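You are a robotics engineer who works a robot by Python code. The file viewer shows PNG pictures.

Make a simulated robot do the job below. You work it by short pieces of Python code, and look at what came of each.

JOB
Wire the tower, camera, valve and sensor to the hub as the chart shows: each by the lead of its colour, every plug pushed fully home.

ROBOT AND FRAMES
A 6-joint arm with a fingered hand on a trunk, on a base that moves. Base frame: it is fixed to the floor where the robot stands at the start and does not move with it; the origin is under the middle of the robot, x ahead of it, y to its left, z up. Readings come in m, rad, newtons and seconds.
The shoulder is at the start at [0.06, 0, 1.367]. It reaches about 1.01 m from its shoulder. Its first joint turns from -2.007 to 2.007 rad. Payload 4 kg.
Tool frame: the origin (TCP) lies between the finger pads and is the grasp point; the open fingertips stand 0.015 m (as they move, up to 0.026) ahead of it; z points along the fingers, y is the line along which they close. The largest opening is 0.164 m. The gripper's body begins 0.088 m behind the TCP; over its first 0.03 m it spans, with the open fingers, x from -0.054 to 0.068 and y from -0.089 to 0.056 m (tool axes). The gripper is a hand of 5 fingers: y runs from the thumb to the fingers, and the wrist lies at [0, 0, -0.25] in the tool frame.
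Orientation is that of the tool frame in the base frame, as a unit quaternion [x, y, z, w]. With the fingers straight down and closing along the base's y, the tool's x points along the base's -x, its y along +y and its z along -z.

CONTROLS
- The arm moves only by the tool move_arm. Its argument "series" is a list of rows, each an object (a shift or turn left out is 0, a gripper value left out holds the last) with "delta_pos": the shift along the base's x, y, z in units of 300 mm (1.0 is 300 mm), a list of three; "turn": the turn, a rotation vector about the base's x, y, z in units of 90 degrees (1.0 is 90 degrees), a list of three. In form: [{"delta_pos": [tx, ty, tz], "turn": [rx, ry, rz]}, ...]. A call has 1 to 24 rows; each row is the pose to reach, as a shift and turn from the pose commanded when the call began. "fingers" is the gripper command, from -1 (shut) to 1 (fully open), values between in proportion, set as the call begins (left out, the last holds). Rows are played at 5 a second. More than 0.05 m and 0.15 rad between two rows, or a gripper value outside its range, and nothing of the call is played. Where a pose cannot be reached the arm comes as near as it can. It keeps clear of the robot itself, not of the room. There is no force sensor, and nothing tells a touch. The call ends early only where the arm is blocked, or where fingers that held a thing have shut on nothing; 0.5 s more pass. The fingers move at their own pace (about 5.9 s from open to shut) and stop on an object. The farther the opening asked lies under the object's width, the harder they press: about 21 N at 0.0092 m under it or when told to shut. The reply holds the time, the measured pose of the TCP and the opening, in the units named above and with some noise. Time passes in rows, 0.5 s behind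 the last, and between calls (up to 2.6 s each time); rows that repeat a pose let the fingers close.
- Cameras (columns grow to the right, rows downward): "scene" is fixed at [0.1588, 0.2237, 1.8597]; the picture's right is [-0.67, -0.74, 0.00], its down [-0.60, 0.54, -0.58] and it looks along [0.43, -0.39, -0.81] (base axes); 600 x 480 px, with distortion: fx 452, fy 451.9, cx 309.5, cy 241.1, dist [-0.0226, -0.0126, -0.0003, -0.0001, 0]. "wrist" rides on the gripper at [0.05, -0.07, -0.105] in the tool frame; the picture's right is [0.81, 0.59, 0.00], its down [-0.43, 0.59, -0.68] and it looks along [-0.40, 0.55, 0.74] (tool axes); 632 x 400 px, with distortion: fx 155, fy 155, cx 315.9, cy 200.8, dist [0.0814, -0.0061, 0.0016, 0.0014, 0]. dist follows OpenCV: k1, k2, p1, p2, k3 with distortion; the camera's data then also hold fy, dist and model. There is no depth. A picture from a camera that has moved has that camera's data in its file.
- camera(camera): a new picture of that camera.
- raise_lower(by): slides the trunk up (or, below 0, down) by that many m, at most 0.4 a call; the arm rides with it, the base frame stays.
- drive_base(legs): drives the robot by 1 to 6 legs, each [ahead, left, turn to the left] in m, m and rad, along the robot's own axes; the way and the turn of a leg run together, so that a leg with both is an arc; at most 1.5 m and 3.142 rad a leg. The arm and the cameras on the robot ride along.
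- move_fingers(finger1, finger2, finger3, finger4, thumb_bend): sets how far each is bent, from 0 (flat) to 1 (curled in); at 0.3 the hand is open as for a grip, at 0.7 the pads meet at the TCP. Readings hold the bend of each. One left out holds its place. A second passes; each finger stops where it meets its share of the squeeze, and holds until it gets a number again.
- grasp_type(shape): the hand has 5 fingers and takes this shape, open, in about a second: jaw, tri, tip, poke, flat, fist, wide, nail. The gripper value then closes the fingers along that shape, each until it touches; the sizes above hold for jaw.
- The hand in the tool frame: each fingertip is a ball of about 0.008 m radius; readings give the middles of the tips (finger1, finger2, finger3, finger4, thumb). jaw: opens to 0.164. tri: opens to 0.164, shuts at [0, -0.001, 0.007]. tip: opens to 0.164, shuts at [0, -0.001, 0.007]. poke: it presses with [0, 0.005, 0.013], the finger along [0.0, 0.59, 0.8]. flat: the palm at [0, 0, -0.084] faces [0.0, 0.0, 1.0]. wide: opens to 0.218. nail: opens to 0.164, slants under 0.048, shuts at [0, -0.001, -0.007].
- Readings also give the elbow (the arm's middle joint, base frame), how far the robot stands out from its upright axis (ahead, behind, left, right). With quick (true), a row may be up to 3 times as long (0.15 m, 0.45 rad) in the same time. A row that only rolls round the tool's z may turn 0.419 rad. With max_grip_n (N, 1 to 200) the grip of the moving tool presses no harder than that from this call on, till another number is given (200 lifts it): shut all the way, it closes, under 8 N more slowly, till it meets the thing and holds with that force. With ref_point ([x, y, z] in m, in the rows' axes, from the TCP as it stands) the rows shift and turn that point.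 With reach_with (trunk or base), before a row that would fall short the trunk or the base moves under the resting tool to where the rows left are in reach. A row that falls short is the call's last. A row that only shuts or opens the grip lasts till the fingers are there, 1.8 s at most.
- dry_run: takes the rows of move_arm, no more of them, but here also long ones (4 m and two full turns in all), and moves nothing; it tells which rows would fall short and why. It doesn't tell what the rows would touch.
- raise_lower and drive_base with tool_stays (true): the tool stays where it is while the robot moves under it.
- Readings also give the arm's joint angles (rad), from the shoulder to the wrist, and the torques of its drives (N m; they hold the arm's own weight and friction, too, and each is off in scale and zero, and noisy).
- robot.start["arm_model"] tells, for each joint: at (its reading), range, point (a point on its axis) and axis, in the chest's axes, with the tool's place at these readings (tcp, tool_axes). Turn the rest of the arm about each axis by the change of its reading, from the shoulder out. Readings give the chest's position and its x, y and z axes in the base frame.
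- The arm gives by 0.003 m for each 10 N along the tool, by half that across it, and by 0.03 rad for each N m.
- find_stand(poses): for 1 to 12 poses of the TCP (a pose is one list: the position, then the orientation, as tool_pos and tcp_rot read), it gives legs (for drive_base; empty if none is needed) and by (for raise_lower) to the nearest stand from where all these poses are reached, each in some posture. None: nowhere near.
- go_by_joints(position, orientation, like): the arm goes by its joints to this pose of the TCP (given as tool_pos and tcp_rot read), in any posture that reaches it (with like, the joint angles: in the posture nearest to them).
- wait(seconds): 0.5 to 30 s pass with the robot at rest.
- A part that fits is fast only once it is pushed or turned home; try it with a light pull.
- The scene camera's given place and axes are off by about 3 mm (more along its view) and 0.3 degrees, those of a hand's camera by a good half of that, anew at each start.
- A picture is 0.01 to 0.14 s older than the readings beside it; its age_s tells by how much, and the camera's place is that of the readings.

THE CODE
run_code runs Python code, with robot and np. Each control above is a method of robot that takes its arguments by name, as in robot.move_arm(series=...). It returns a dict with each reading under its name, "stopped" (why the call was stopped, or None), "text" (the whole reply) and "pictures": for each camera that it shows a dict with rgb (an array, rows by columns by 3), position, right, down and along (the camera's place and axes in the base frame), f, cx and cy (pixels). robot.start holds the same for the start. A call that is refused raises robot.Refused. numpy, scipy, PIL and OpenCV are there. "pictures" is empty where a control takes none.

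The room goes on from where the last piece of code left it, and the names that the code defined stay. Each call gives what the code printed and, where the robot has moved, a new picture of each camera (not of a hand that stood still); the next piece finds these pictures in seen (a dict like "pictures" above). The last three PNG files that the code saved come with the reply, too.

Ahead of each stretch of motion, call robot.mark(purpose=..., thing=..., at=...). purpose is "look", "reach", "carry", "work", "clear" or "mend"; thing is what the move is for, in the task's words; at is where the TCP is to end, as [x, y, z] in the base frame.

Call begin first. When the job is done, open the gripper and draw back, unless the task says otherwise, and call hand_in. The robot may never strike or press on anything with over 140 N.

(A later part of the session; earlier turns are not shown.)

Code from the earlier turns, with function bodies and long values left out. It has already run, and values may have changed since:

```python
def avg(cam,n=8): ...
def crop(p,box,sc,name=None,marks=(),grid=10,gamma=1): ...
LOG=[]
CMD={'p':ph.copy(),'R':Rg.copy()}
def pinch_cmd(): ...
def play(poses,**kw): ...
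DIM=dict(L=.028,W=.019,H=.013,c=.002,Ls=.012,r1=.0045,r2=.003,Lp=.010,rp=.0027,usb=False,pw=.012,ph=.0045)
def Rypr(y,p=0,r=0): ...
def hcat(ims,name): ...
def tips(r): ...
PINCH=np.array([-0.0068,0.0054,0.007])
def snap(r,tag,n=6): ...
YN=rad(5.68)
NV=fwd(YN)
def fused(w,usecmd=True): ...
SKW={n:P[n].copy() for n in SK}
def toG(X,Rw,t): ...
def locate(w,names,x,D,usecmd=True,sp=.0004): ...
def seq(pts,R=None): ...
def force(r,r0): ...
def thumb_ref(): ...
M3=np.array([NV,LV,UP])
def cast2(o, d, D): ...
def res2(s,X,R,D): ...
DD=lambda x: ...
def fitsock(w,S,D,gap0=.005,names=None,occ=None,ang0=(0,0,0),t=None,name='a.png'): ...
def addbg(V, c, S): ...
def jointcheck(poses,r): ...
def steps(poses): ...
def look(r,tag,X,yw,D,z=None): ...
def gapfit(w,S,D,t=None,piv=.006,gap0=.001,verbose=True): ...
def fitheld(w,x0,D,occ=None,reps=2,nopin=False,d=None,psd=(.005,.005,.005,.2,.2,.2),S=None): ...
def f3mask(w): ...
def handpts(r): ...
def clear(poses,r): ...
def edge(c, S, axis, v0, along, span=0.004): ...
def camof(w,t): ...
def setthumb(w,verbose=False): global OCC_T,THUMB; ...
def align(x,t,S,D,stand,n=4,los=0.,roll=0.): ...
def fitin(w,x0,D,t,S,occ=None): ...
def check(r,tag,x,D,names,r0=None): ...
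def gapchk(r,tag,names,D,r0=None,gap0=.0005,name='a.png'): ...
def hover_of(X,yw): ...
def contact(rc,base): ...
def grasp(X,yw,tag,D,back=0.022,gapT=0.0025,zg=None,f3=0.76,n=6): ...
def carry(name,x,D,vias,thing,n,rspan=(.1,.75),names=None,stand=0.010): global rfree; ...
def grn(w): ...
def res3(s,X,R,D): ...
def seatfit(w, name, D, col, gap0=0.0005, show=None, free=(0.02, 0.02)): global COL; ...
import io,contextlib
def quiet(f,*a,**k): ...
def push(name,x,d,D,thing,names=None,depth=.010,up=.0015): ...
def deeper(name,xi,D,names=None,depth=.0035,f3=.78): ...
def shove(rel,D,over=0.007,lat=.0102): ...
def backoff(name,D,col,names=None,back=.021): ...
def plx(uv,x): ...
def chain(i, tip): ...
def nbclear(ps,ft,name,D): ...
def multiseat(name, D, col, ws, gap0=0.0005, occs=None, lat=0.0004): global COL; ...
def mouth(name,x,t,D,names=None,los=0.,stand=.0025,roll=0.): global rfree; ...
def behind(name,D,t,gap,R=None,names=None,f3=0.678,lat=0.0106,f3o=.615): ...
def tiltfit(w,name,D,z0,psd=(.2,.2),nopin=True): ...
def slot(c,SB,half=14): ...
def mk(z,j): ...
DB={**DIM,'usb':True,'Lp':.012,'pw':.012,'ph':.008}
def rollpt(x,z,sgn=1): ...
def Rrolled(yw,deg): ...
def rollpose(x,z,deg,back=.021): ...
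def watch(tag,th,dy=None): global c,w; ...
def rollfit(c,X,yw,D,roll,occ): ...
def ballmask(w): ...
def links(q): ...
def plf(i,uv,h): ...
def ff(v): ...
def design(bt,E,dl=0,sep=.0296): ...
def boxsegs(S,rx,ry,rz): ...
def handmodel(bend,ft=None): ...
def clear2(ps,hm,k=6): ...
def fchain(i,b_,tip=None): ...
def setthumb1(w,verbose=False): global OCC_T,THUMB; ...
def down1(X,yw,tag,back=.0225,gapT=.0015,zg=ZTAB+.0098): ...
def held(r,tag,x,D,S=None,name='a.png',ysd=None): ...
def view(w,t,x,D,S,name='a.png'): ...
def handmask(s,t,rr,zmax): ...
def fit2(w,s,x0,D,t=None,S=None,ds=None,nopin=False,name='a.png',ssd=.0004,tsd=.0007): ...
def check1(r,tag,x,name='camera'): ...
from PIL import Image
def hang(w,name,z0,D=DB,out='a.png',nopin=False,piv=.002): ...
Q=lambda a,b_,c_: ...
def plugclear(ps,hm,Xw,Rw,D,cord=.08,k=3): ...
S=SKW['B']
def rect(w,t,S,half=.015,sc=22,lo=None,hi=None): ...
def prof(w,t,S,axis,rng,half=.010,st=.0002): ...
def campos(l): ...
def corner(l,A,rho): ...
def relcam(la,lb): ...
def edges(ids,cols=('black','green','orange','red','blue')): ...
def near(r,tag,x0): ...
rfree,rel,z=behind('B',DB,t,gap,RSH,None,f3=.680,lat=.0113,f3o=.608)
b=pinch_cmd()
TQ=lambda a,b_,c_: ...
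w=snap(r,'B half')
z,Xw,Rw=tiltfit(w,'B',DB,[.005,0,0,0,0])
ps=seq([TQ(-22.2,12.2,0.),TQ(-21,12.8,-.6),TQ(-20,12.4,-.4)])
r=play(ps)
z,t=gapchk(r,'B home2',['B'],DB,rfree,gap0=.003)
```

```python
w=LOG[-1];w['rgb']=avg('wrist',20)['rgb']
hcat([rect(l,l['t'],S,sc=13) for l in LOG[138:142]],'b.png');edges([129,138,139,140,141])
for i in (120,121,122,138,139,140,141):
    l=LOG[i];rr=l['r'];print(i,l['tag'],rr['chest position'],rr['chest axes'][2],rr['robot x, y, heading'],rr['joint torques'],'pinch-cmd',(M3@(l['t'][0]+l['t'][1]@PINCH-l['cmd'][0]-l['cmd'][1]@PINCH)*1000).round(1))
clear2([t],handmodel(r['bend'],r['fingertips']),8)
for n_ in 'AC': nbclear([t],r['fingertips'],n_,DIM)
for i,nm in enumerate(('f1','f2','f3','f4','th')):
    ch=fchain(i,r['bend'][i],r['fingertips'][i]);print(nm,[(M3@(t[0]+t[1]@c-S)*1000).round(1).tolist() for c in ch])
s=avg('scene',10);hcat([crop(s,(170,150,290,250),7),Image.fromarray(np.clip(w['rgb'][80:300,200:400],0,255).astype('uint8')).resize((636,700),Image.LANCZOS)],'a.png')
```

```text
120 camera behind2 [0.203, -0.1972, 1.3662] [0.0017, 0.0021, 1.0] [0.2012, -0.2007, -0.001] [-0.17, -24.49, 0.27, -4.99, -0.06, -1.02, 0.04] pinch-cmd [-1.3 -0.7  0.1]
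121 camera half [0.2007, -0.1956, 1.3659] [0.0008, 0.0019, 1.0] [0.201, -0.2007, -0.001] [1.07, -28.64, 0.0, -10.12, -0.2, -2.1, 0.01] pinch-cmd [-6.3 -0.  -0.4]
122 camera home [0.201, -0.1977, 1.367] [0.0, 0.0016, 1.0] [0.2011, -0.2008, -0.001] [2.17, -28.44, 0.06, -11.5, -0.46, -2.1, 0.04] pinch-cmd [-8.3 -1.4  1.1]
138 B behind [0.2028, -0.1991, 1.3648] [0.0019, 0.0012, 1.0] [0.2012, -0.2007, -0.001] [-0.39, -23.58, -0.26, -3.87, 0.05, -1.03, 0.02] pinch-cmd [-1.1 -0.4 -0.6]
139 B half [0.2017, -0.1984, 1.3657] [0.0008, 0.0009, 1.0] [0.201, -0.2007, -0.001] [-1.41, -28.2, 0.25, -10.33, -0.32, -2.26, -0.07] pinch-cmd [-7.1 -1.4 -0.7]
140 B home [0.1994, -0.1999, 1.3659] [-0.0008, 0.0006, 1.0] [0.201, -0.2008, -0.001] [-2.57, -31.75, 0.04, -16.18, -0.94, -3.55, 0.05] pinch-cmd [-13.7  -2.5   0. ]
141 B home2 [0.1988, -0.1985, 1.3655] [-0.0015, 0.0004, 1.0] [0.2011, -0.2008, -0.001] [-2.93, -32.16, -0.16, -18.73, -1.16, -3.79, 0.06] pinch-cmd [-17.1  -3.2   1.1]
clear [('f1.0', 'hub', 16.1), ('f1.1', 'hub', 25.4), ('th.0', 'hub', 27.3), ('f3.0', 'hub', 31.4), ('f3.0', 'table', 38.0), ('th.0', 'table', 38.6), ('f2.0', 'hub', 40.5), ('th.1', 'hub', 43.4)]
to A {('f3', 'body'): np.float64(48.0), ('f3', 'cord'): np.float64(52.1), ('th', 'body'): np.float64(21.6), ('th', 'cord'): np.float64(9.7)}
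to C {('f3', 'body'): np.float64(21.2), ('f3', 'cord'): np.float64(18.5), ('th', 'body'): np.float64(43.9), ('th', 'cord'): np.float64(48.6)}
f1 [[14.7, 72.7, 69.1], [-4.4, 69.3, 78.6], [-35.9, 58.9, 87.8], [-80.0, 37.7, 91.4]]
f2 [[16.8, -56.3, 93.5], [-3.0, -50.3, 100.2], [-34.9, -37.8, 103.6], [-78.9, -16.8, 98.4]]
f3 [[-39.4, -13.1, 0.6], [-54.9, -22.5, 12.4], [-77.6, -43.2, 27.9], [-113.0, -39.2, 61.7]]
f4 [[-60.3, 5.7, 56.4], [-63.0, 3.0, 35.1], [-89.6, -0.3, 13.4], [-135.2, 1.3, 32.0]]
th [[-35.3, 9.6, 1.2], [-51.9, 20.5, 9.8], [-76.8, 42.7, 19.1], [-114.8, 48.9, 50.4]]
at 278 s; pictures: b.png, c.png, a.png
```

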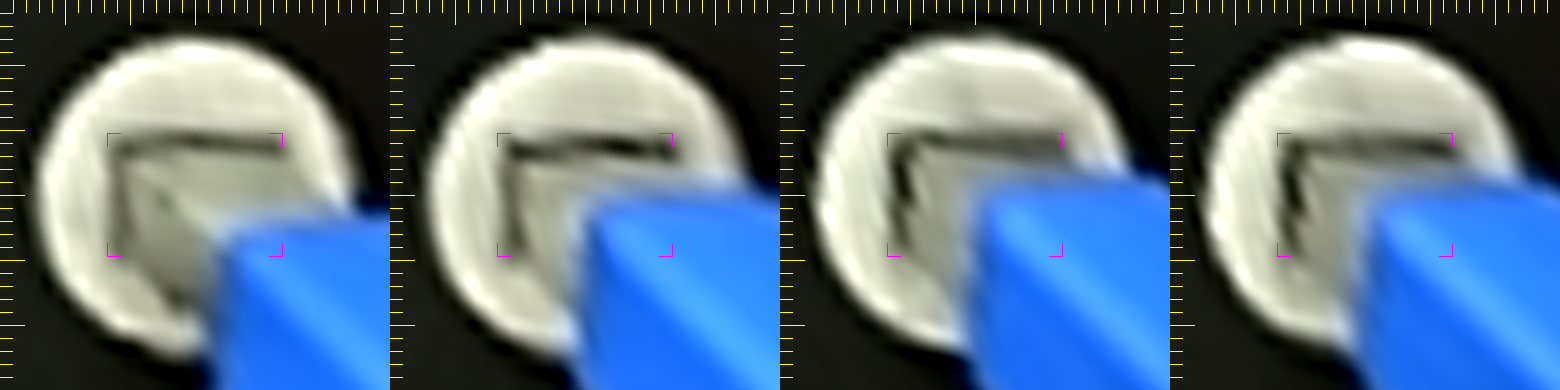

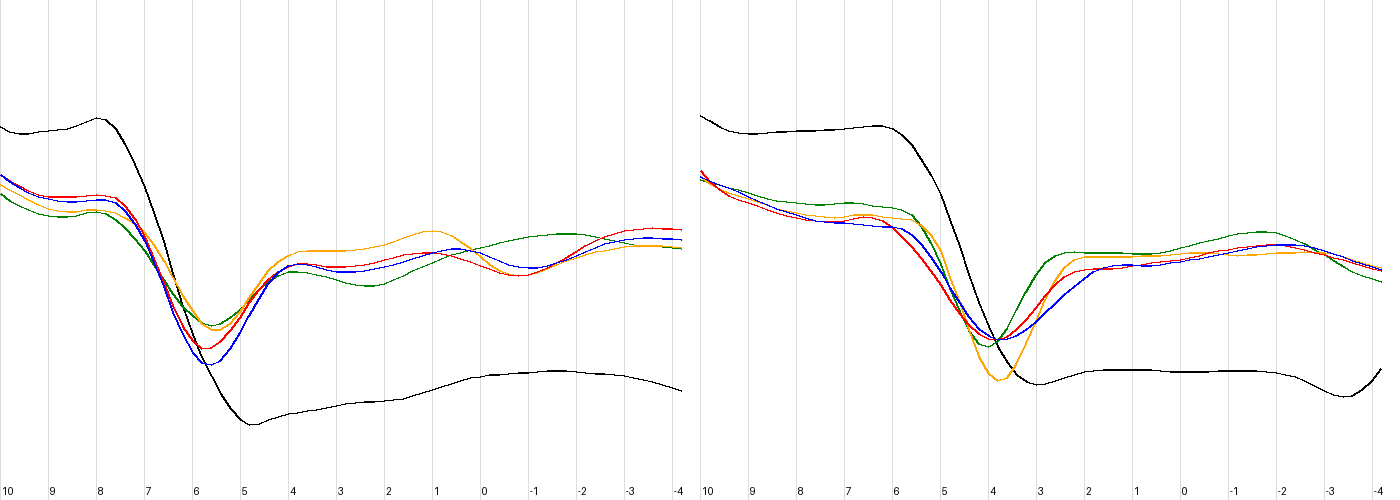

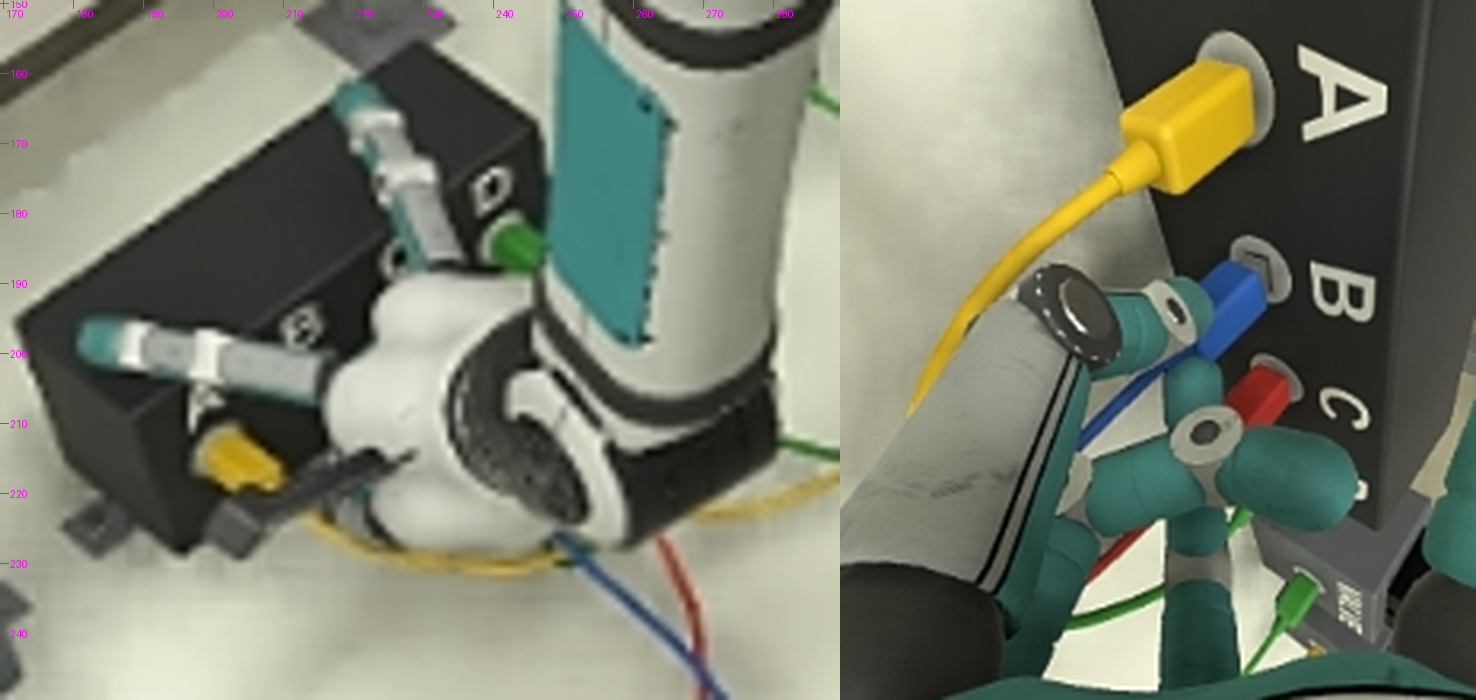

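```python
robot.mark(purpose='work',thing='blue plug home in hub socket B',at=(CMD['p']-.003*NV).tolist())
ps=seq([TQ(-23,11.8,-.8),TQ(-24.5,11.5,-2.2),TQ(-24.5,11.5,-3.8)])
r=play(ps);z,t=gapchk(r,'B rock1',['B'],DB,rfree,gap0=.004);z2=tiltfit(LOG[-1],'B',DB,[z[0],0,0,0,0]);print('pinch-cmd',(M3@(t[0]+t[1]@PINCH-pinch_cmd())*1000).round(1))
```

```text
t 278.8 stopped None err mm [-12.1  -2.8   3.6] rot err [-0.0071  0.011  -0.0122] tq [-2.38, -28.22, -0.16, -15.51, -0.95, -2.75, 0.12]
f3 [-1.9 -5.5 -0.7] thumb [-0.1 17.4 -0.9] f4 [-25.7  11.   53.8] [0.15, 0.08, 0.67, 1.0, 0.69] None
force by hand N (in,left,up) [ 28.8   2.4 -15.3] res [ 0.8  2.2  0.7 -0.7 -0.8 -2.5]
B rock1 142
thumb [-0.9 17.8 -1.1]
locate [-0.22 -0.34  0.02 -0.01  0.   -0.05] [-0.   0.1] [np.float64(5.5)]
B rock1 GAP 6.09 yaw,roll [0.2 1.6] bloom 0.08 rms 3.8
thumb rel [-37.    9.8  -0. ] f3 rel [-39.9 -13.2   0.5]
gap 5.89 yaw,roll,pitch [0.8 1.6 0.5] bloom 0.09 rms 3.78 rear [-35.9  -0.5  -0.3]
pinch-cmd [-13.6  -2.4   3.4]
at 279 s; pictures: scene, wrist, a.png
```

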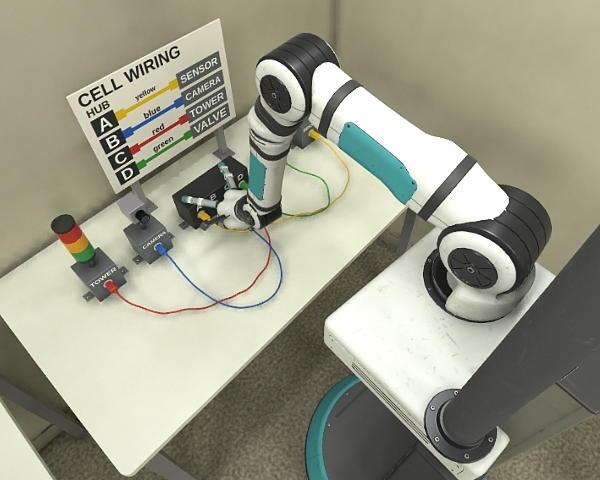

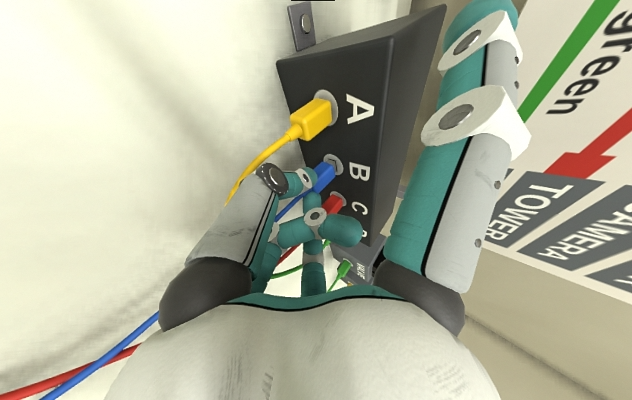

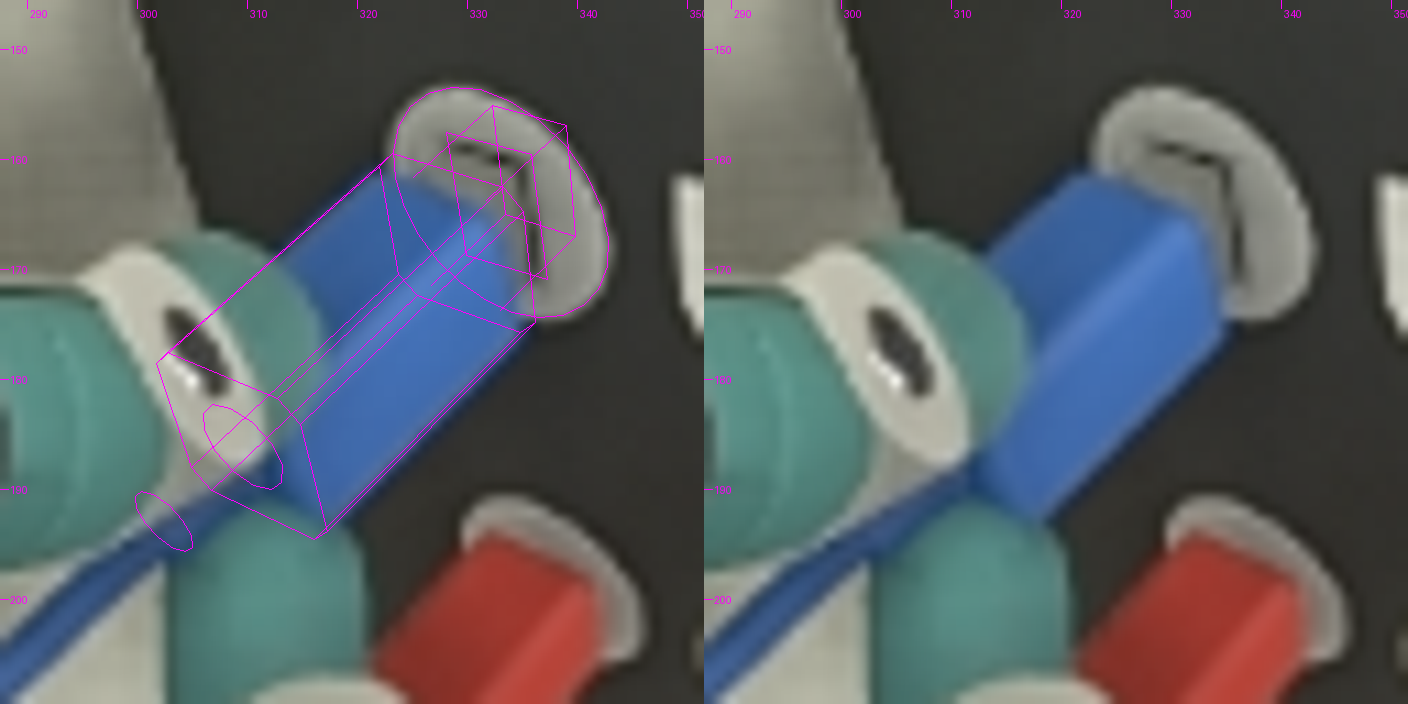

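```python
ps=seq([TQ(-27,10.8,-1.),TQ(-27.5,10.4,1.8),TQ(-26.5,10.3,3.2),TQ(-24.5,10.3,3.8),TQ(-22.5,10.3,3.8)])
r=play(ps);z,t=gapchk(r,'B home3',['B'],DB,rfree,gap0=.002);z2=tiltfit(LOG[-1],'B',DB,[z[0],0,0,0,0]);print('pinch-cmd',(M3@(t[0]+t[1]@PINCH-pinch_cmd())*1000).round(1));quiet(seatfit,LOG[-1],'B',DB,'b',z[0])
```

```text
t 280.1 stopped None err mm [-13.1  -2.3  -0.4] rot err [-0.0062  0.0191 -0.0085] tq [-1.29, -33.68, 0.09, -18.41, -0.64, -4.1, -0.04]
f3 [-1.6 -6.1 -2.3] thumb [-0.1 17.4 -0.9] f4 [-25.7  11.   53.8] [0.15, 0.08, 0.67, 1.0, 0.69] None
force by hand N (in,left,up) [ 30.7   0.1 -10.3] res [ 1.7  4.7  1.7 -1.5 -2.  -1. ]
B home3 143
thumb [-0.9 17.9 -1.1]
locate [-0.42 -0.21 -0.32 -0.01  0.07 -0.03] [-0.2  0.1] [np.float64(3.9)]
B home3 GAP 5.27 yaw,roll [ 2.2 -0.4] bloom 0.1 rms 3.4
thumb rel [-36.3   9.8   3. ] f3 rel [-38.9 -14.1   1.9]
gap 5.84 yaw,roll,pitch [ 0.6  1.2 -2.5] bloom 0.07 rms 3.48 rear [-35.8  -0.4   1.6]
pinch-cmd [-14.8  -1.4  -1.2]
B home3 B SEAT gap 5.8 yaw,roll,pitch [ 1.2  0.4 -1.5] bloom 0.09 rms 3.4
at 280 s; pictures: scene, wrist, a.png
```

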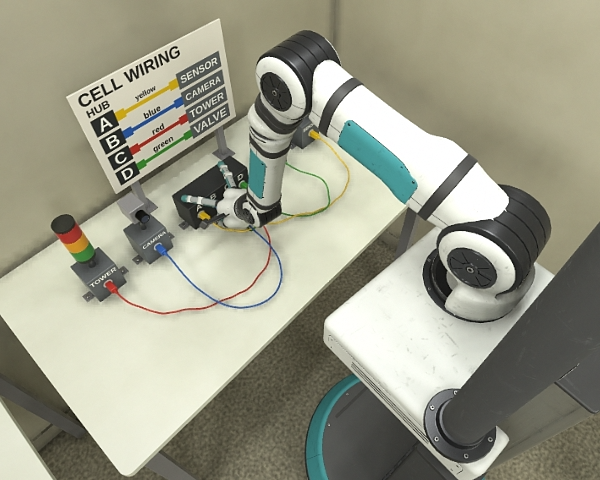

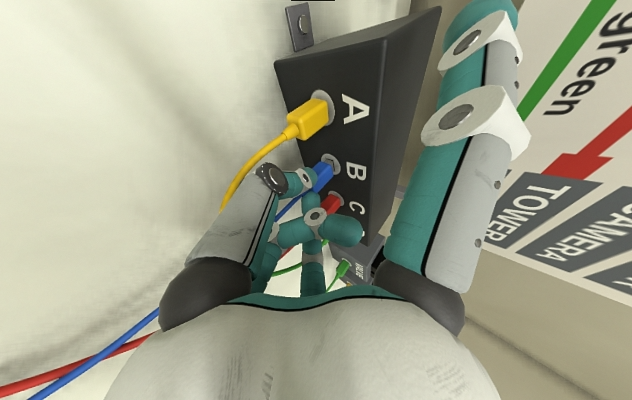

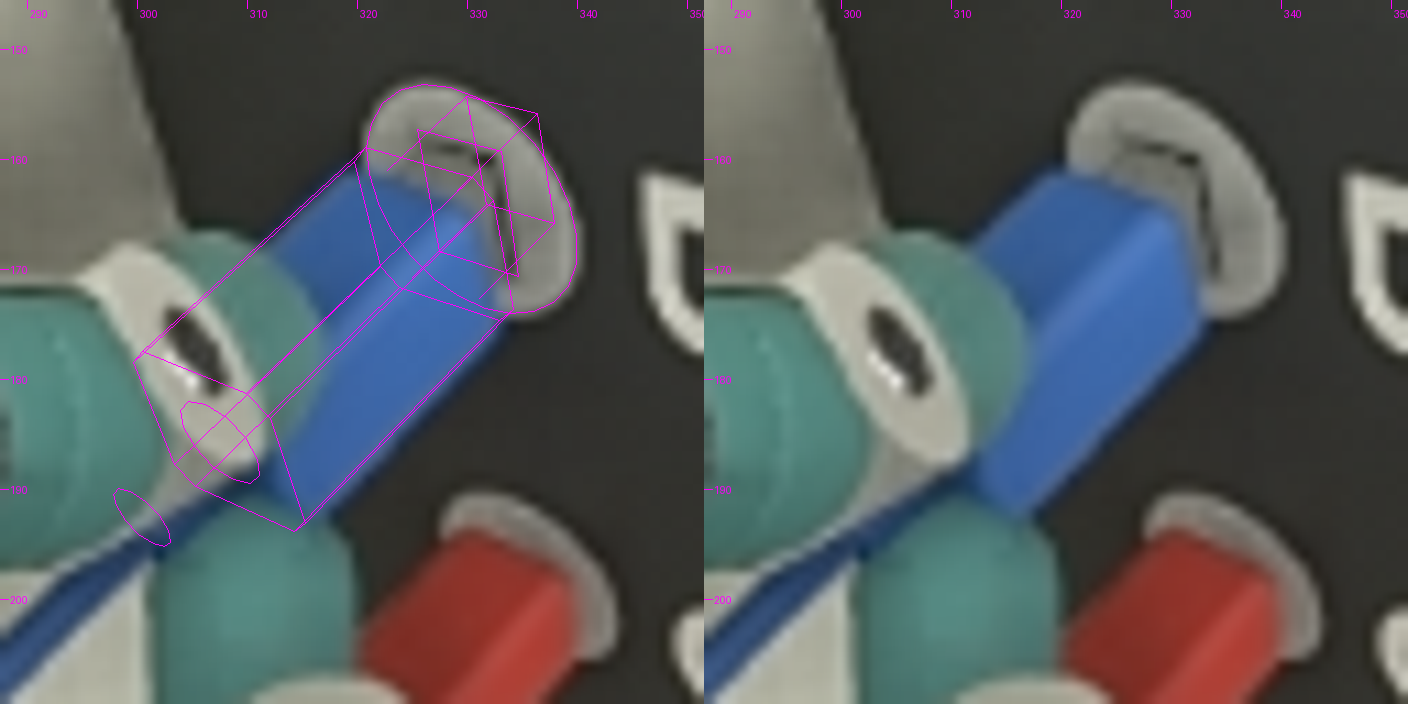

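```python
cols={'sensor':'y','A':'y','valve':'g','D':'g','C':'r','tower':'r','camera':'b','B':'b'}
for i,l in enumerate(LOG):
    nm=l['tag'].split()[0]
    if nm not in cols or 109<=i<=118 or l['tag'].split()[1][:3] in('pre','mou'): continue
    COL=cols[nm];D_=DB if COL=='b' else DIM;S_=SKW[nm]
    try:
        with contextlib.redirect_stdout(io.StringIO()):
            setthumb(l);t_=l.get('t') or fused(l,False);th_=M3@(t_[0]+t_[1]@thumb_ref()-S_)*1000
            best=None
            for g0 in (.0005,.005,.009)[:3 if COL=='b' else 2]:
                o_=io.StringIO()
                with contextlib.redirect_stdout(o_): zz=tiltfit({**l,'t':t_},nm,D_,[g0,0,0,0,0],psd=(.05,.05))[0]
                e_=float(o_.getvalue().split('rms')[1].split()[0])
                if best is None or e_<best[0]: best=(e_,zz)
        dd_=M3@(t_[0]+t_[1]@PINCH-l['cmd'][0]-l['cmd'][1]@PINCH)*1000
        print(i,l['tag'].ljust(16),'gap %.1f'%(best[1][0]*1000),'y,p',np.degrees(best[1][[1,4]]).round(1),'rms',best[0],'p-cmd',dd_.round(1),'th',th_.round(1),np.array(l['r']['joint torques'])[[1,3,5]])
    except Exception as e: print(i,l['tag'],e)
COL='b';setthumb(LOG[-1])
```

```text
26.62  -7.59  -1.65]
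17 A straight       gap 5.0 y,p [ 3.3 -1.9] rms 5.9 p-cmd [-4.2  0.4 -0.4] th [-21.9  11.6   4.5] [-27.62  -8.6   -2.01]
18 A push3          gap 4.7 y,p [ 1.7 -0.2] rms 5.58 p-cmd [-6.1 -0.4 -1.5] th [-20.7  11.8   3.9] [-28.   -10.37  -2.14]
19 A twist          gap 4.0 y,p [ 1.1 -1.4] rms 5.52 p-cmd [-4.8 -0.5 -0.7] th [-19.7  13.2   3.3] [-27.86  -9.44  -1.76]
20 A push4          gap 3.8 y,p [ 0.6 -2.5] rms 4.94 p-cmd [-5.8 -0.8 -0.7] th [-16.8  13.2   3.4] [-29.01  -9.82  -1.85]
21 A relax          gap 4.1 y,p [ 0.8 -4. ] rms 5.07 p-cmd [-1.  -0.4  0.6] th [-18.8  13.6   4.5] [-25.83  -4.72  -1.13]
22 A pull           gap 3.9 y,p [ 3.3 -2.6] rms 5.07 p-cmd [-0.1 -0.   0.9] th [-19.9  14.2   4. ] [-24.05  -3.38  -0.86]
23 A released       gap 4.0 y,p [ 2.  -1.1] rms 4.79 p-cmd [-1.7  0.1  0.9] th [-21.3  17.7   1. ] [-25.34  -5.05  -0.95]
24 A behind         gap 5.1 y,p [-1.1 -3.4] rms 4.59 p-cmd [-2.1 -0.1  1.1] th [-44.5  11.    1.2] [-24.47  -4.11  -1.02]
25 A behind closed  gap 4.7 y,p [-0.4 -2.9] rms 4.66 p-cmd [-2.1  0.1  1.2] th [-44.5  11.2   1.3] [-24.16  -4.44  -1.01]
26 A behind closed2 gap 4.4 y,p [-1.  -2.9] rms 5.02 p-cmd [-1.9 -0.1  1.3] th [-44.3  11.2   1.4] [-24.19  -4.62  -1.02]
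27 A shoulder1      gap 1.0 y,p [-1.9 -2.4] rms 5.17 p-cmd [-7.7 -0.3 -0.4] th [-36.9   9.    1.2] [-28.53 -10.72  -2.65]
28 A shoulder2      gap 0.3 y,p [-3.1 -1. ] rms 5.21 p-cmd [-11.3  -3.   -0.1] th [-35.5  11.6  -0.9] [-31.19 -14.11  -2.92]
29 A shoulder3      gap 0.7 y,p [-2.6 -3.2] rms 5.31 p-cmd [-13.8   0.6  -2.1] th [-35.    9.    0.5] [-33.61 -16.68  -4.29]
30 A pull           gap 0.8 y,p [-5.8 -0.7] rms 5.03 p-cmd [-1.5 -1.5  0.8] th [-38.   15.1  -3. ] [-24.32  -4.12  -1.13]
31 A free           gap 1.4 y,p [ 2.1 -0.7] rms 4.83 p-cmd [-1.8 -0.   0.7] th [-38.7  11.7   0.2] [-24.29  -4.17  -1.  ]
37 sensor in        gap 4.2 y,p [-1.2  1.1] rms 4.98 p-cmd [-4.8  0.2  0.2] th [-24.2  15.    2.2] [-30.75 -11.95  -1.34]
38 sensor in2       gap 3.5 y,p [-4.7  1.1] rms 4.67 p-cmd [-1.7 -0.3  0.2] th [-15.6  15.6   1.9] [-28.91  -9.31  -1.36]
39 sensor behind    gap 4.6 y,p [0.3 0.5] rms 4.65 p-cmd [-0.3 -0.   0.1] th [-43.3  10.1   0.1] [-27.36  -7.57  -0.66]
40 sensor home      gap 2.1 y,p [-3.3 -3.9] rms 4.89 p-cmd [-7.7  0.3 -0.3] th [-35.   10.2   0.7] [-31.97 -12.52  -2.  ]
41 sensor home2     gap 0.6 y,p [-2.1 -3.5] rms 5.09 p-cmd [-9.5  0.8 -0. ] th [-32.6  11.8   1.2] [-34.51 -15.22  -2.13]
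42 sensor free      gap -0.0 y,p [-1.  -0.9] rms 4.41 p-cmd [ 0.6  0.1 -0.6] th [-42.3  10.3  -0.2] [-27.25  -7.04  -0.67]
51 valve in         gap 5.0 y,p [-2.6  2.2] rms 4.17 p-cmd [-1.4 -0.4 -1.1] th [-21.3  14.8   0.4] [-27.58  -7.25  -1.62]
52 valve firm       gap 5.1 y,p [-4.6  2.1] rms 4.28 p-cmd [-1.3 -0.5 -1. ] th [-21.5  15.9   0.1] [-27.13  -6.69  -1.52]
53 valve in2        gap 5.2 y,p [-5.2  0.7] rms 4.38 p-cmd [-4.  -1.  -1.1] th [-20.3  15.4   0.2] [-27.96  -9.77  -1.98]
54 valve in3        gap 5.2 y,p [-4.   2.1] rms 4.16 p-cmd [-4.   0.  -1.1] th [-20.4  15.1  -0. ] [-28.31 -10.05  -2.04]
55 valve in4        gap 4.0 y,p [-0.4 -0.7] rms 4.06 p-cmd [-3.7  0.  -1.1] th [-20.1  14.8   2.7] [-29.1   -9.26  -2.01]
56 valve behind     gap 4.9 y,p [ 3.9 -0.5] rms 3.43 p-cmd [-1.3 -0.4 -0.4] th [-44.7   9.9  -0.2] [-25.22  -5.21  -0.99]
57 valve home       gap 0.1 y,p [-0.5  1.5] rms 3.68 p-cmd [-11.4   0.6  -1.4] th [-33.   11.4  -0.3] [-31.   -15.16  -3.4 ]
58 valve free       gap -0.1 y,p [ 0.2 -0.3] rms 3.41 p-cmd [-0.9 -0.3 -0.3] th [-42.4  10.4  -0.7] [-24.92  -5.57  -0.92]
64 D in             gap 5.3 y,p [-0.7 -0.5] rms 4.34 p-cmd [-2.9 -0.3  0.1] th [-23.1  15.1   1.4] [-26.67  -6.82  -1.56]
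65 D in2            gap 4.4 y,p [ 2. -1.] rms 3.79 p-cmd [-4.3 -0.2 -0.1] th [-20.9  14.3   1.4] [-27.68  -8.69  -1.94]
66 D behind         gap 4.7 y,p [-0.3 -3. ] rms 4.13 p-cmd [-0.5 -0.6  0.6] th [-45.7  12.7  -0.1] [-23.89  -4.19  -0.89]
67 D home           gap -0.0 y,p [-0.2 -0.5] rms 4.14 p-cmd [-12.9   0.8  -2.5] th [-34.4  10.2  -1.9] [-34.32 -17.13  -4.36]
68 D free           gap 0.9 y,p [ 4.2 -0.2] rms 4.12 p-cmd [-0.4  0.8  0.5] th [-42.9   4.7   3.4] [-24.34  -4.65  -1.06]
69 D reset          gap 0.8 y,p [ 3.8 -1.5] rms 3.98 p-cmd [-1.  -0.   0.5] th [-43.3   6.7   1.7] [-23.75  -5.01  -0.98]
70 D reset2         gap 0.5 y,p [ 1.6 -1.2] rms 4.12 p-cmd [-0.9 -0.8  0.5] th [-43.9   9.3   0. ] [-24.5   -4.11  -1.08]
71 D free2          gap 0.6 y,p [ 1.2 -1.7] rms 4.25 p-cmd [-1.8 -0.3  1. ] th [-52.6  13.4   4.7] [-23.35  -4.91  -0.93]
77 C in             gap 4.1 y,p [-0.6 -0.7] rms 3.99 p-cmd [-1.7 -0.2  0. ] th [-21.2  15.1   2.4] [-25.8   -5.53  -1.35]
78 C behind         gap 5.6 y,p [ 2.1 -4.7] rms 3.33 p-cmd [-1.3 -0.2 -0.1] th [-45.3  10.    0.6] [-23.83  -4.03  -1.02]
79 C home           gap 4.2 y,p [5. 1.] rms 3.53 p-cmd [-10.9  -1.7  -1.7] th [-31.5   9.1  -1.5] [-31.49 -13.77  -3.23]
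80 C straight       gap -0.2 y,p [ 0.3 -0.1] rms 4.81 p-cmd [-7.6 -3.  -2. ] th [-31.   16.1   1.2] [-30.89 -12.7   -3.23]
81 C free           gap 0.4 y,p [ 3.6 -0.4] rms 3.19 p-cmd [-0.9 -0.5  0.2] th [-50.5  15.2   3.7] [-23.64  -4.07  -1.03]
87 tower in         gap 5.0 y,p [0.4 0.6] rms 4.53 p-cmd [-3.8 -0.6 -0.1] th [-22.6  14.3   2.1] [-30.26 -11.01  -1.45]
88 tower in2        gap 4.7 y,p [-1.2  0.3] rms 3.92 p-cmd [-2.1 -1.2 -0.4] th [-19.   14.4   2.1] [-29.16  -9.53  -1.09]
89 tower behind     gap 5.7 y,p [-3.2  2.2] rms 4.09 p-cmd [-0.5 -0.4 -0.2] th [-43.9  10.3  -0.4] [-27.3   -6.67  -0.82]
90 tower behind2    gap 5.5 y,p [-2.4  3.1] rms 4.07 p-cmd [-0.5 -0.4 -0.2] th [-43.9  10.3  -0.4] [-27.3   -6.67  -0.82]
91 tower level      gap 0.6 y,p [ 2.9 -1.4] rms 3.82 p-cmd [-6.3  0.1 -0.4] th [-36.    9.8   0.8] [-30.81 -10.86  -1.97]
92 tower home       gap -0.2 y,p [-0.4 -0.4] rms 4.35 p-cmd [-11.3  -0.5   0.1] th [-34.2  12.6   0. ] [-33.55 -16.08  -2.26]
93 tower free       gap -0.0 y,p [-0.4 -1.3] rms 3.93 p-cmd [ 0.1 -1.7 -0.3] th [-43.5   9.2  -0.4] [-26.75  -6.72  -0.98]
119 camera behind    gap 9.2 y,p [-3.9  1.9] rms 3.78 p-cmd [-1.3 -0.6  0. ] th [-50.1  13.9  -0.1] [-24.89  -5.1   -0.96]
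120 camera behind2   gap 8.9 y,p [-3.4  2.3] rms 3.81 p-cmd [-1.3 -0.7  0.1] th [-50.1  13.8  -0. ] [-24.49  -4.99  -1.02]
121 camera half      gap 5.4 y,p [0.  4.2] rms 3.47 p-cmd [-6.3 -0.  -0.4] th [-40.5  13.1  -0.5] [-28.64 -10.12  -2.1 ]
122 camera home      gap -0.5 y,p [1.4 3.3] rms 3.27 p-cmd [-8.3 -1.4  1.1] th [-30.   13.3   0.9] [-28.44 -11.5   -2.1 ]
123 camera free      gap -0.4 y,p [0.1 0.9] rms 3.68 p-cmd [-1.  -0.7  0.3] th [-46.1  11.2   2.1] [-24.73  -5.62  -0.82]
131 B in             gap 11.7 y,p [2.8 3.3] rms 4.07 p-cmd [-3.4 -1.  -1.1] th [-28.4  13.7   1.6] [-27.21  -6.72  -1.7 ]
132 B slide          gap 11.7 y,p [2.8 0.9] rms 4.02 p-cmd [-1.9 -0.1 -0.5] th [-28.1  13.    2.2] [-25.55  -6.39  -1.48]
135 B enter          gap 10.5 y,p [1.7 2. ] rms 4.01 p-cmd [-2.2 -0.5 -0.6] th [-26.5  13.6   1.7] [-24.62  -5.09  -1.2 ]
136 B in2            gap 8.8 y,p [ 4.4 -1.1] rms 4.08 p-cmd [-3.3 -1.  -1. ] th [-24.2  12.6   2.2] [-26.09  -7.53  -1.56]
137 B in3            gap 8.0 y,p [0.7 0.4] rms 3.86 p-cmd [-3.9 -1.7 -1. ] th [-23.4  14.9   1.9] [-26.62  -8.37  -1.71]
138 B behind         gap 8.9 y,p [3.1 4.4] rms 3.28 p-cmd [-1.1 -0.4 -0.6] th [-47.6  10.3  -1.1] [-23.58  -3.87  -1.03]
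139 B half           gap 6.7 y,p [-0.1  2.5] rms 3.29 p-cmd [-7.1 -1.4 -0.7] th [-41.9  10.7  -0.1] [-28.2  -10.33  -2.26]
140 B home           gap 5.7 y,p [ 1.8 -0.3] rms 3.46 p-cmd [-13.7  -2.5   0. ] th [-35.6  10.3   0.9] [-31.75 -16.18  -3.55]
141 B home2          gap 5.4 y,p [2.5 2. ] rms 3.53 p-cmd [-17.1  -3.2   1.1] th [-35.9  10.1   0.9] [-32.16 -18.73  -3.79]
142 B rock1          gap 6.0 y,p [0.3 0. ] rms 3.64 p-cmd [-13.6  -2.4   3.4] th [-37.    9.8  -0. ] [-28.22 -15.51  -2.75]
143 B home3          gap 5.6 y,p [ 1.5 -1.7] rms 3.54 p-cmd [-14.8  -1.4  -1.2] th [-36.3   9.8   3. ] [-33.68 -18.41  -4.1 ]
thumb [-0.9 17.9 -1.1]
at 280 s; pictures: none, as the robot has not moved
```

```python
ps=seq([TQ(-24,11.5,2.4),TQ(-24.5,13.2,1.4),TQ(-24.5,15,1.0),TQ(-24.5,16.5,1.0)])
r=play(ps);z,t=gapchk(r,'B straight',['B'],DB,rfree,gap0=.002);z2=tiltfit(LOG[-1],'B',DB,[z[0],0,0,0,0]);print('pinch-cmd',(M3@(t[0]+t[1]@PINCH-pinch_cmd())*1000).round(1));quiet(seatfit,LOG[-1],'B',DB,'b',z[0])
```

```text
t 281.2 stopped None err mm [-12.2  -4.5   0.5] rot err [-0.0088  0.0147 -0.0156] tq [-4.75, -30.51, 0.29, -16.04, -1.33, -3.36, -0.02]
f3 [-0.7 -7.4 -2.1] thumb [-1.9 13.9  1.8] f4 [-25.7  11.   53.8] [0.15, 0.08, 0.66, 1.0, 0.69] None
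force by hand N (in,left,up) [26.2  5.5 -9.7] res [ 2.   1.8  1.  -1.5 -0.8 -0.1]
B straight 144
thumb [-1.1 16.2  0.2]
locate [-0.15 -0.27  0.07 -0.01 -0.01 -0.04] [-0.   0.1] [np.float64(3.8)]
B straight GAP 5.21 yaw,roll [ 0.7 -0.3] bloom 0.09 rms 3.5
thumb rel [-37.2  11.    3.3] f3 rel [-38.8 -12.6   1.2]
gap 5.21 yaw,roll,pitch [ 1.   0.3 -0.2] bloom 0.05 rms 3.5 rear [-35.2  -0.6   0.1]
pinch-cmd [-13.5  -4.7   0.6]
B straight B SEAT gap 5.38 yaw,roll,pitch [ 0.9 -0.5 -0. ] bloom 0.04 rms 3.6
at 281 s; pictures: scene, wrist, a.png
```

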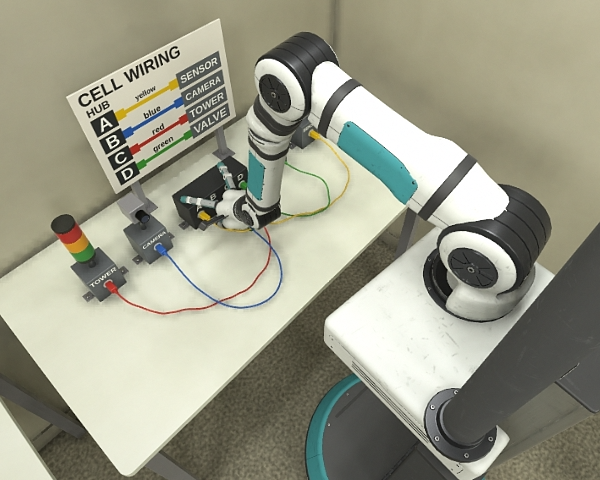

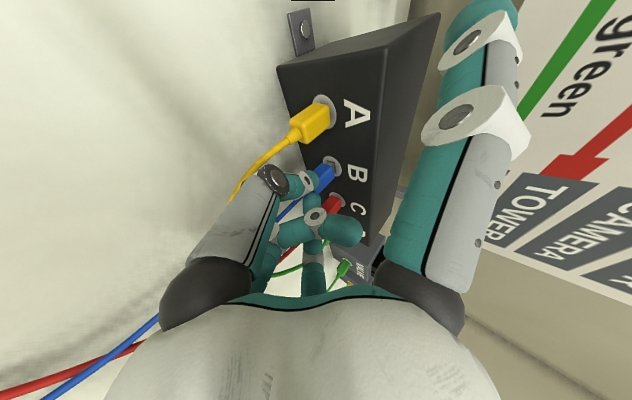

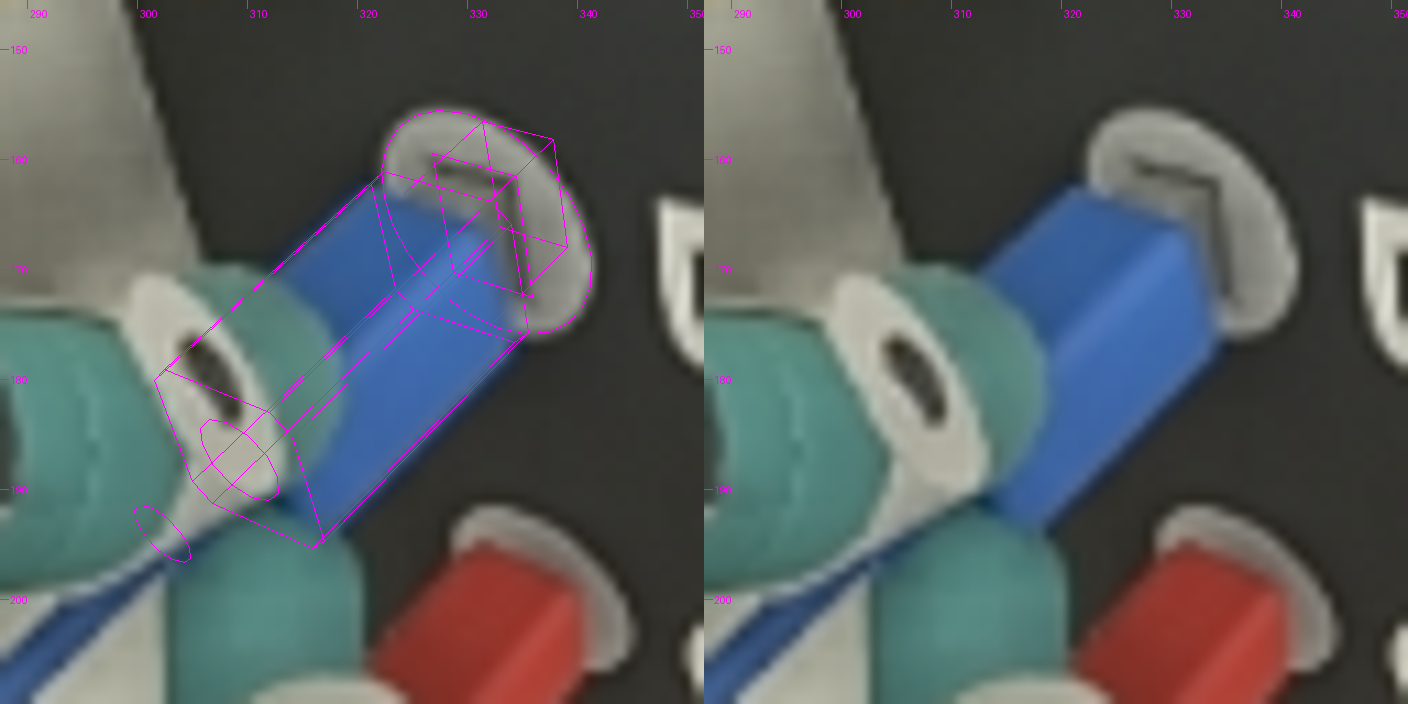

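```python
ps=seq([TQ(-29,13.5,.6),TQ(-35,11.6,0),TQ(-41,11,0),TQ(-44.5,10.8,0)])
r=play(ps);z,t=gapchk(r,'B eased',['B'],DB,rfree,gap0=.005);z2=tiltfit(LOG[-1],'B',DB,[z[0],0,0,0,0]);print('pinch-cmd',(M3@(t[0]+t[1]@PINCH-pinch_cmd())*1000).round(1));quiet(seatfit,LOG[-1],'B',DB,'b',z[0])
hcat([rect(LOG[i],LOG[i]['t'],S_,sc=16) for i,S_ in((-2,S),(-1,S),(121,SKW['camera']))],'b.png')
```

```text
t 282.5 stopped None err mm [ 0.4 -0.9 -0.7] rot err [-0.0007  0.0029 -0.0018] tq [-0.03, -24.0, 0.39, -3.26, -0.06, -0.94, 0.1]
f3 [-1.3 -0.7  2.9] thumb [-0.3 22.6 -4.8] f4 [-25.7  11.   53.8] [0.15, 0.08, 0.7, 1.0, 0.69] None
force by hand N (in,left,up) [-1.5  0.5  0.9] res [-1.7  0.8 -0.2  0.9 -0.2 -1.2]
B eased 145
thumb [-0.6 21.9 -4. ]
locate [ 0.22  0.12  0.19  0.01 -0.04  0.02] [ 0.1 -0. ] [np.float64(4.0)]
B eased GAP 5.01 yaw,roll [-1.8  0.7] bloom 0.23 rms 3.0
thumb rel [-43.7  14.9  -2.9] f3 rel [-46.   -7.6   4. ]
gap 4.62 yaw,roll,pitch [-0.9 -0.5  1.7] bloom 0.2 rms 3.05 rear [-34.6   0.6  -1.1]
pinch-cmd [-0.7 -0.7 -0.5]
B eased B SEAT gap 4.67 yaw,roll,pitch [-0.9 -0.3  1.4] bloom 0.19 rms 3.1
at 282 s; pictures: scene, wrist, a.png, b.png
```

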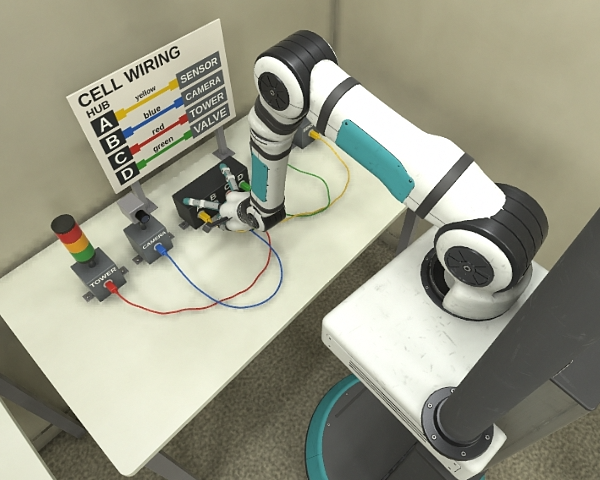

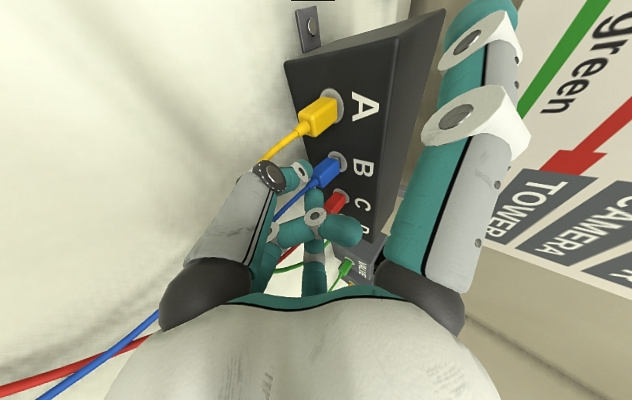

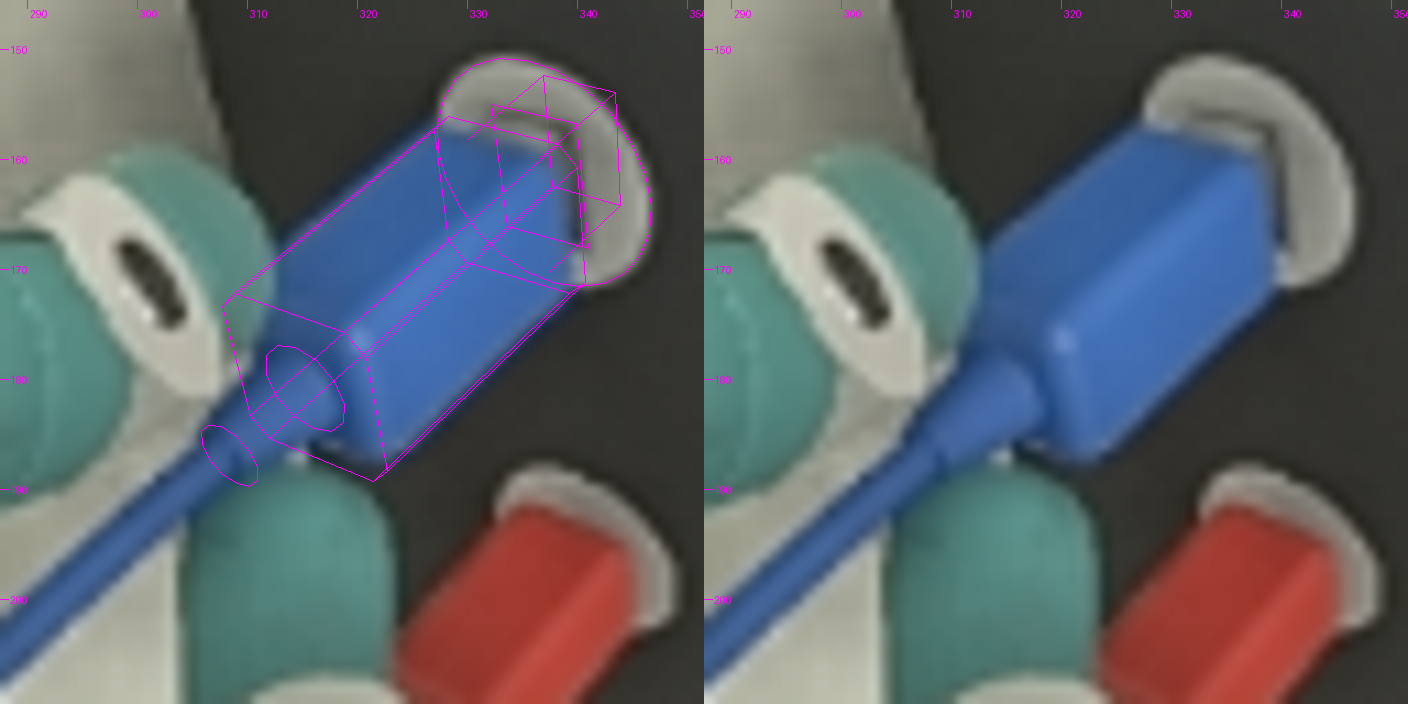

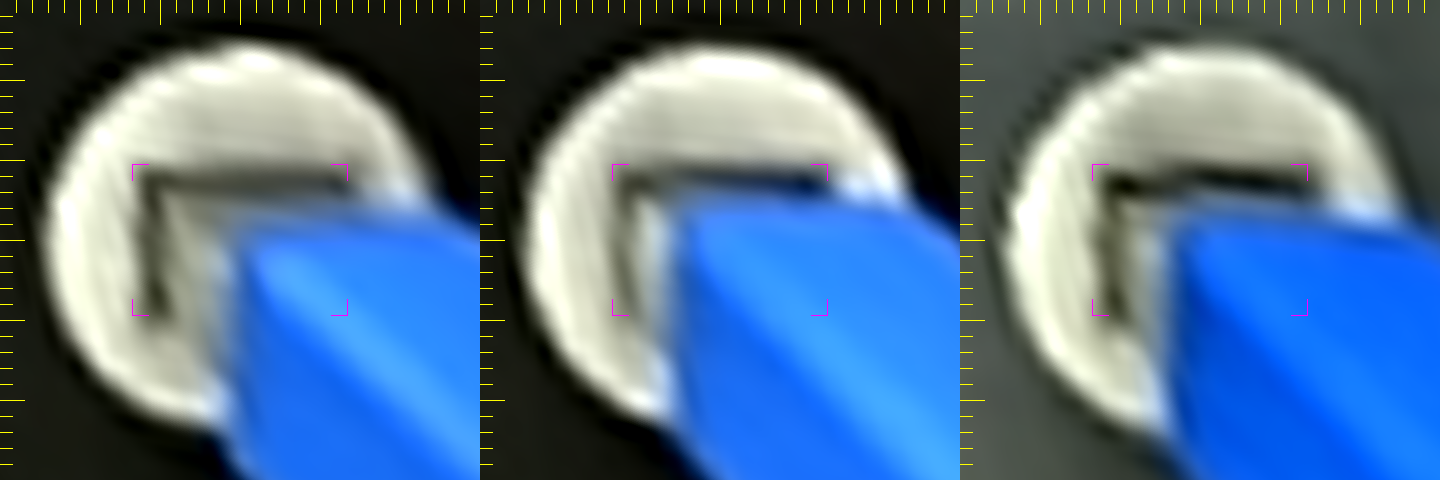

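```python
r=robot.wait(seconds=1.0);tips(r)
ps=seq([TQ(-43,11.4,-.3),TQ(-41,11.8,-.4),TQ(-38.5,13,-.4),TQ(-36,14.5,-.4),TQ(-33,15.5,-.3),TQ(-30,16,-.1)])
r=play(ps);z,t=gapchk(r,'B again',['B'],DB,rfree,gap0=.003);z2=tiltfit(LOG[-1],'B',DB,[z[0],0,0,0,0]);print('pinch-cmd',(M3@(t[0]+t[1]@PINCH-pinch_cmd())*1000).round(1));quiet(seatfit,LOG[-1],'B',DB,'b',z[0])
```

```text
f3 [ 1.5 -4.   1.1] thumb [-0.4 17.7 -0.8] f4 [-25.7  11.   53.8] [0.15, 0.08, 0.68, 1.0, 0.69] None
t 284.9 stopped None err mm [-7.9 -3.5 -0.6] rot err [-0.0031  0.0109 -0.006 ] tq [-3.0, -29.34, 0.56, -13.49, -0.76, -2.75, 0.02]
f3 [-0.3 -4.6 -0.8] thumb [-1.  16.8 -1.2] f4 [-25.7  11.   53.8] [0.15, 0.08, 0.68, 1.0, 0.69] None
force by hand N (in,left,up) [21.1  2.6 -8.7] res [ 2.2  2.8  1.2 -1.7 -1.2 -0.9]
B again 146
thumb [-0.6 17.  -0.8]
locate [-0.39 -0.5  -0.03 -0.02  0.02 -0.08] [-0.1  0.2] [np.float64(4.8)]
B again GAP 4.2 yaw,roll [-3.8  0.8] bloom 0.13 rms 3.1
thumb rel [-38.4  13.   -0.1] f3 rel [-39.7  -8.5  -0.1]
gap 4.81 yaw,roll,pitch [-6.7  2.1 -0.6] bloom 0.11 rms 3.07 rear [-34.6   4.2   0.4]
pinch-cmd [-9.6 -3.  -0.7]
B again B SEAT gap 4.11 yaw,roll,pitch [-3.4  0.9  1.8] bloom 0.16 rms 3.5
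at 285 s; pictures: scene, wrist, a.png
```

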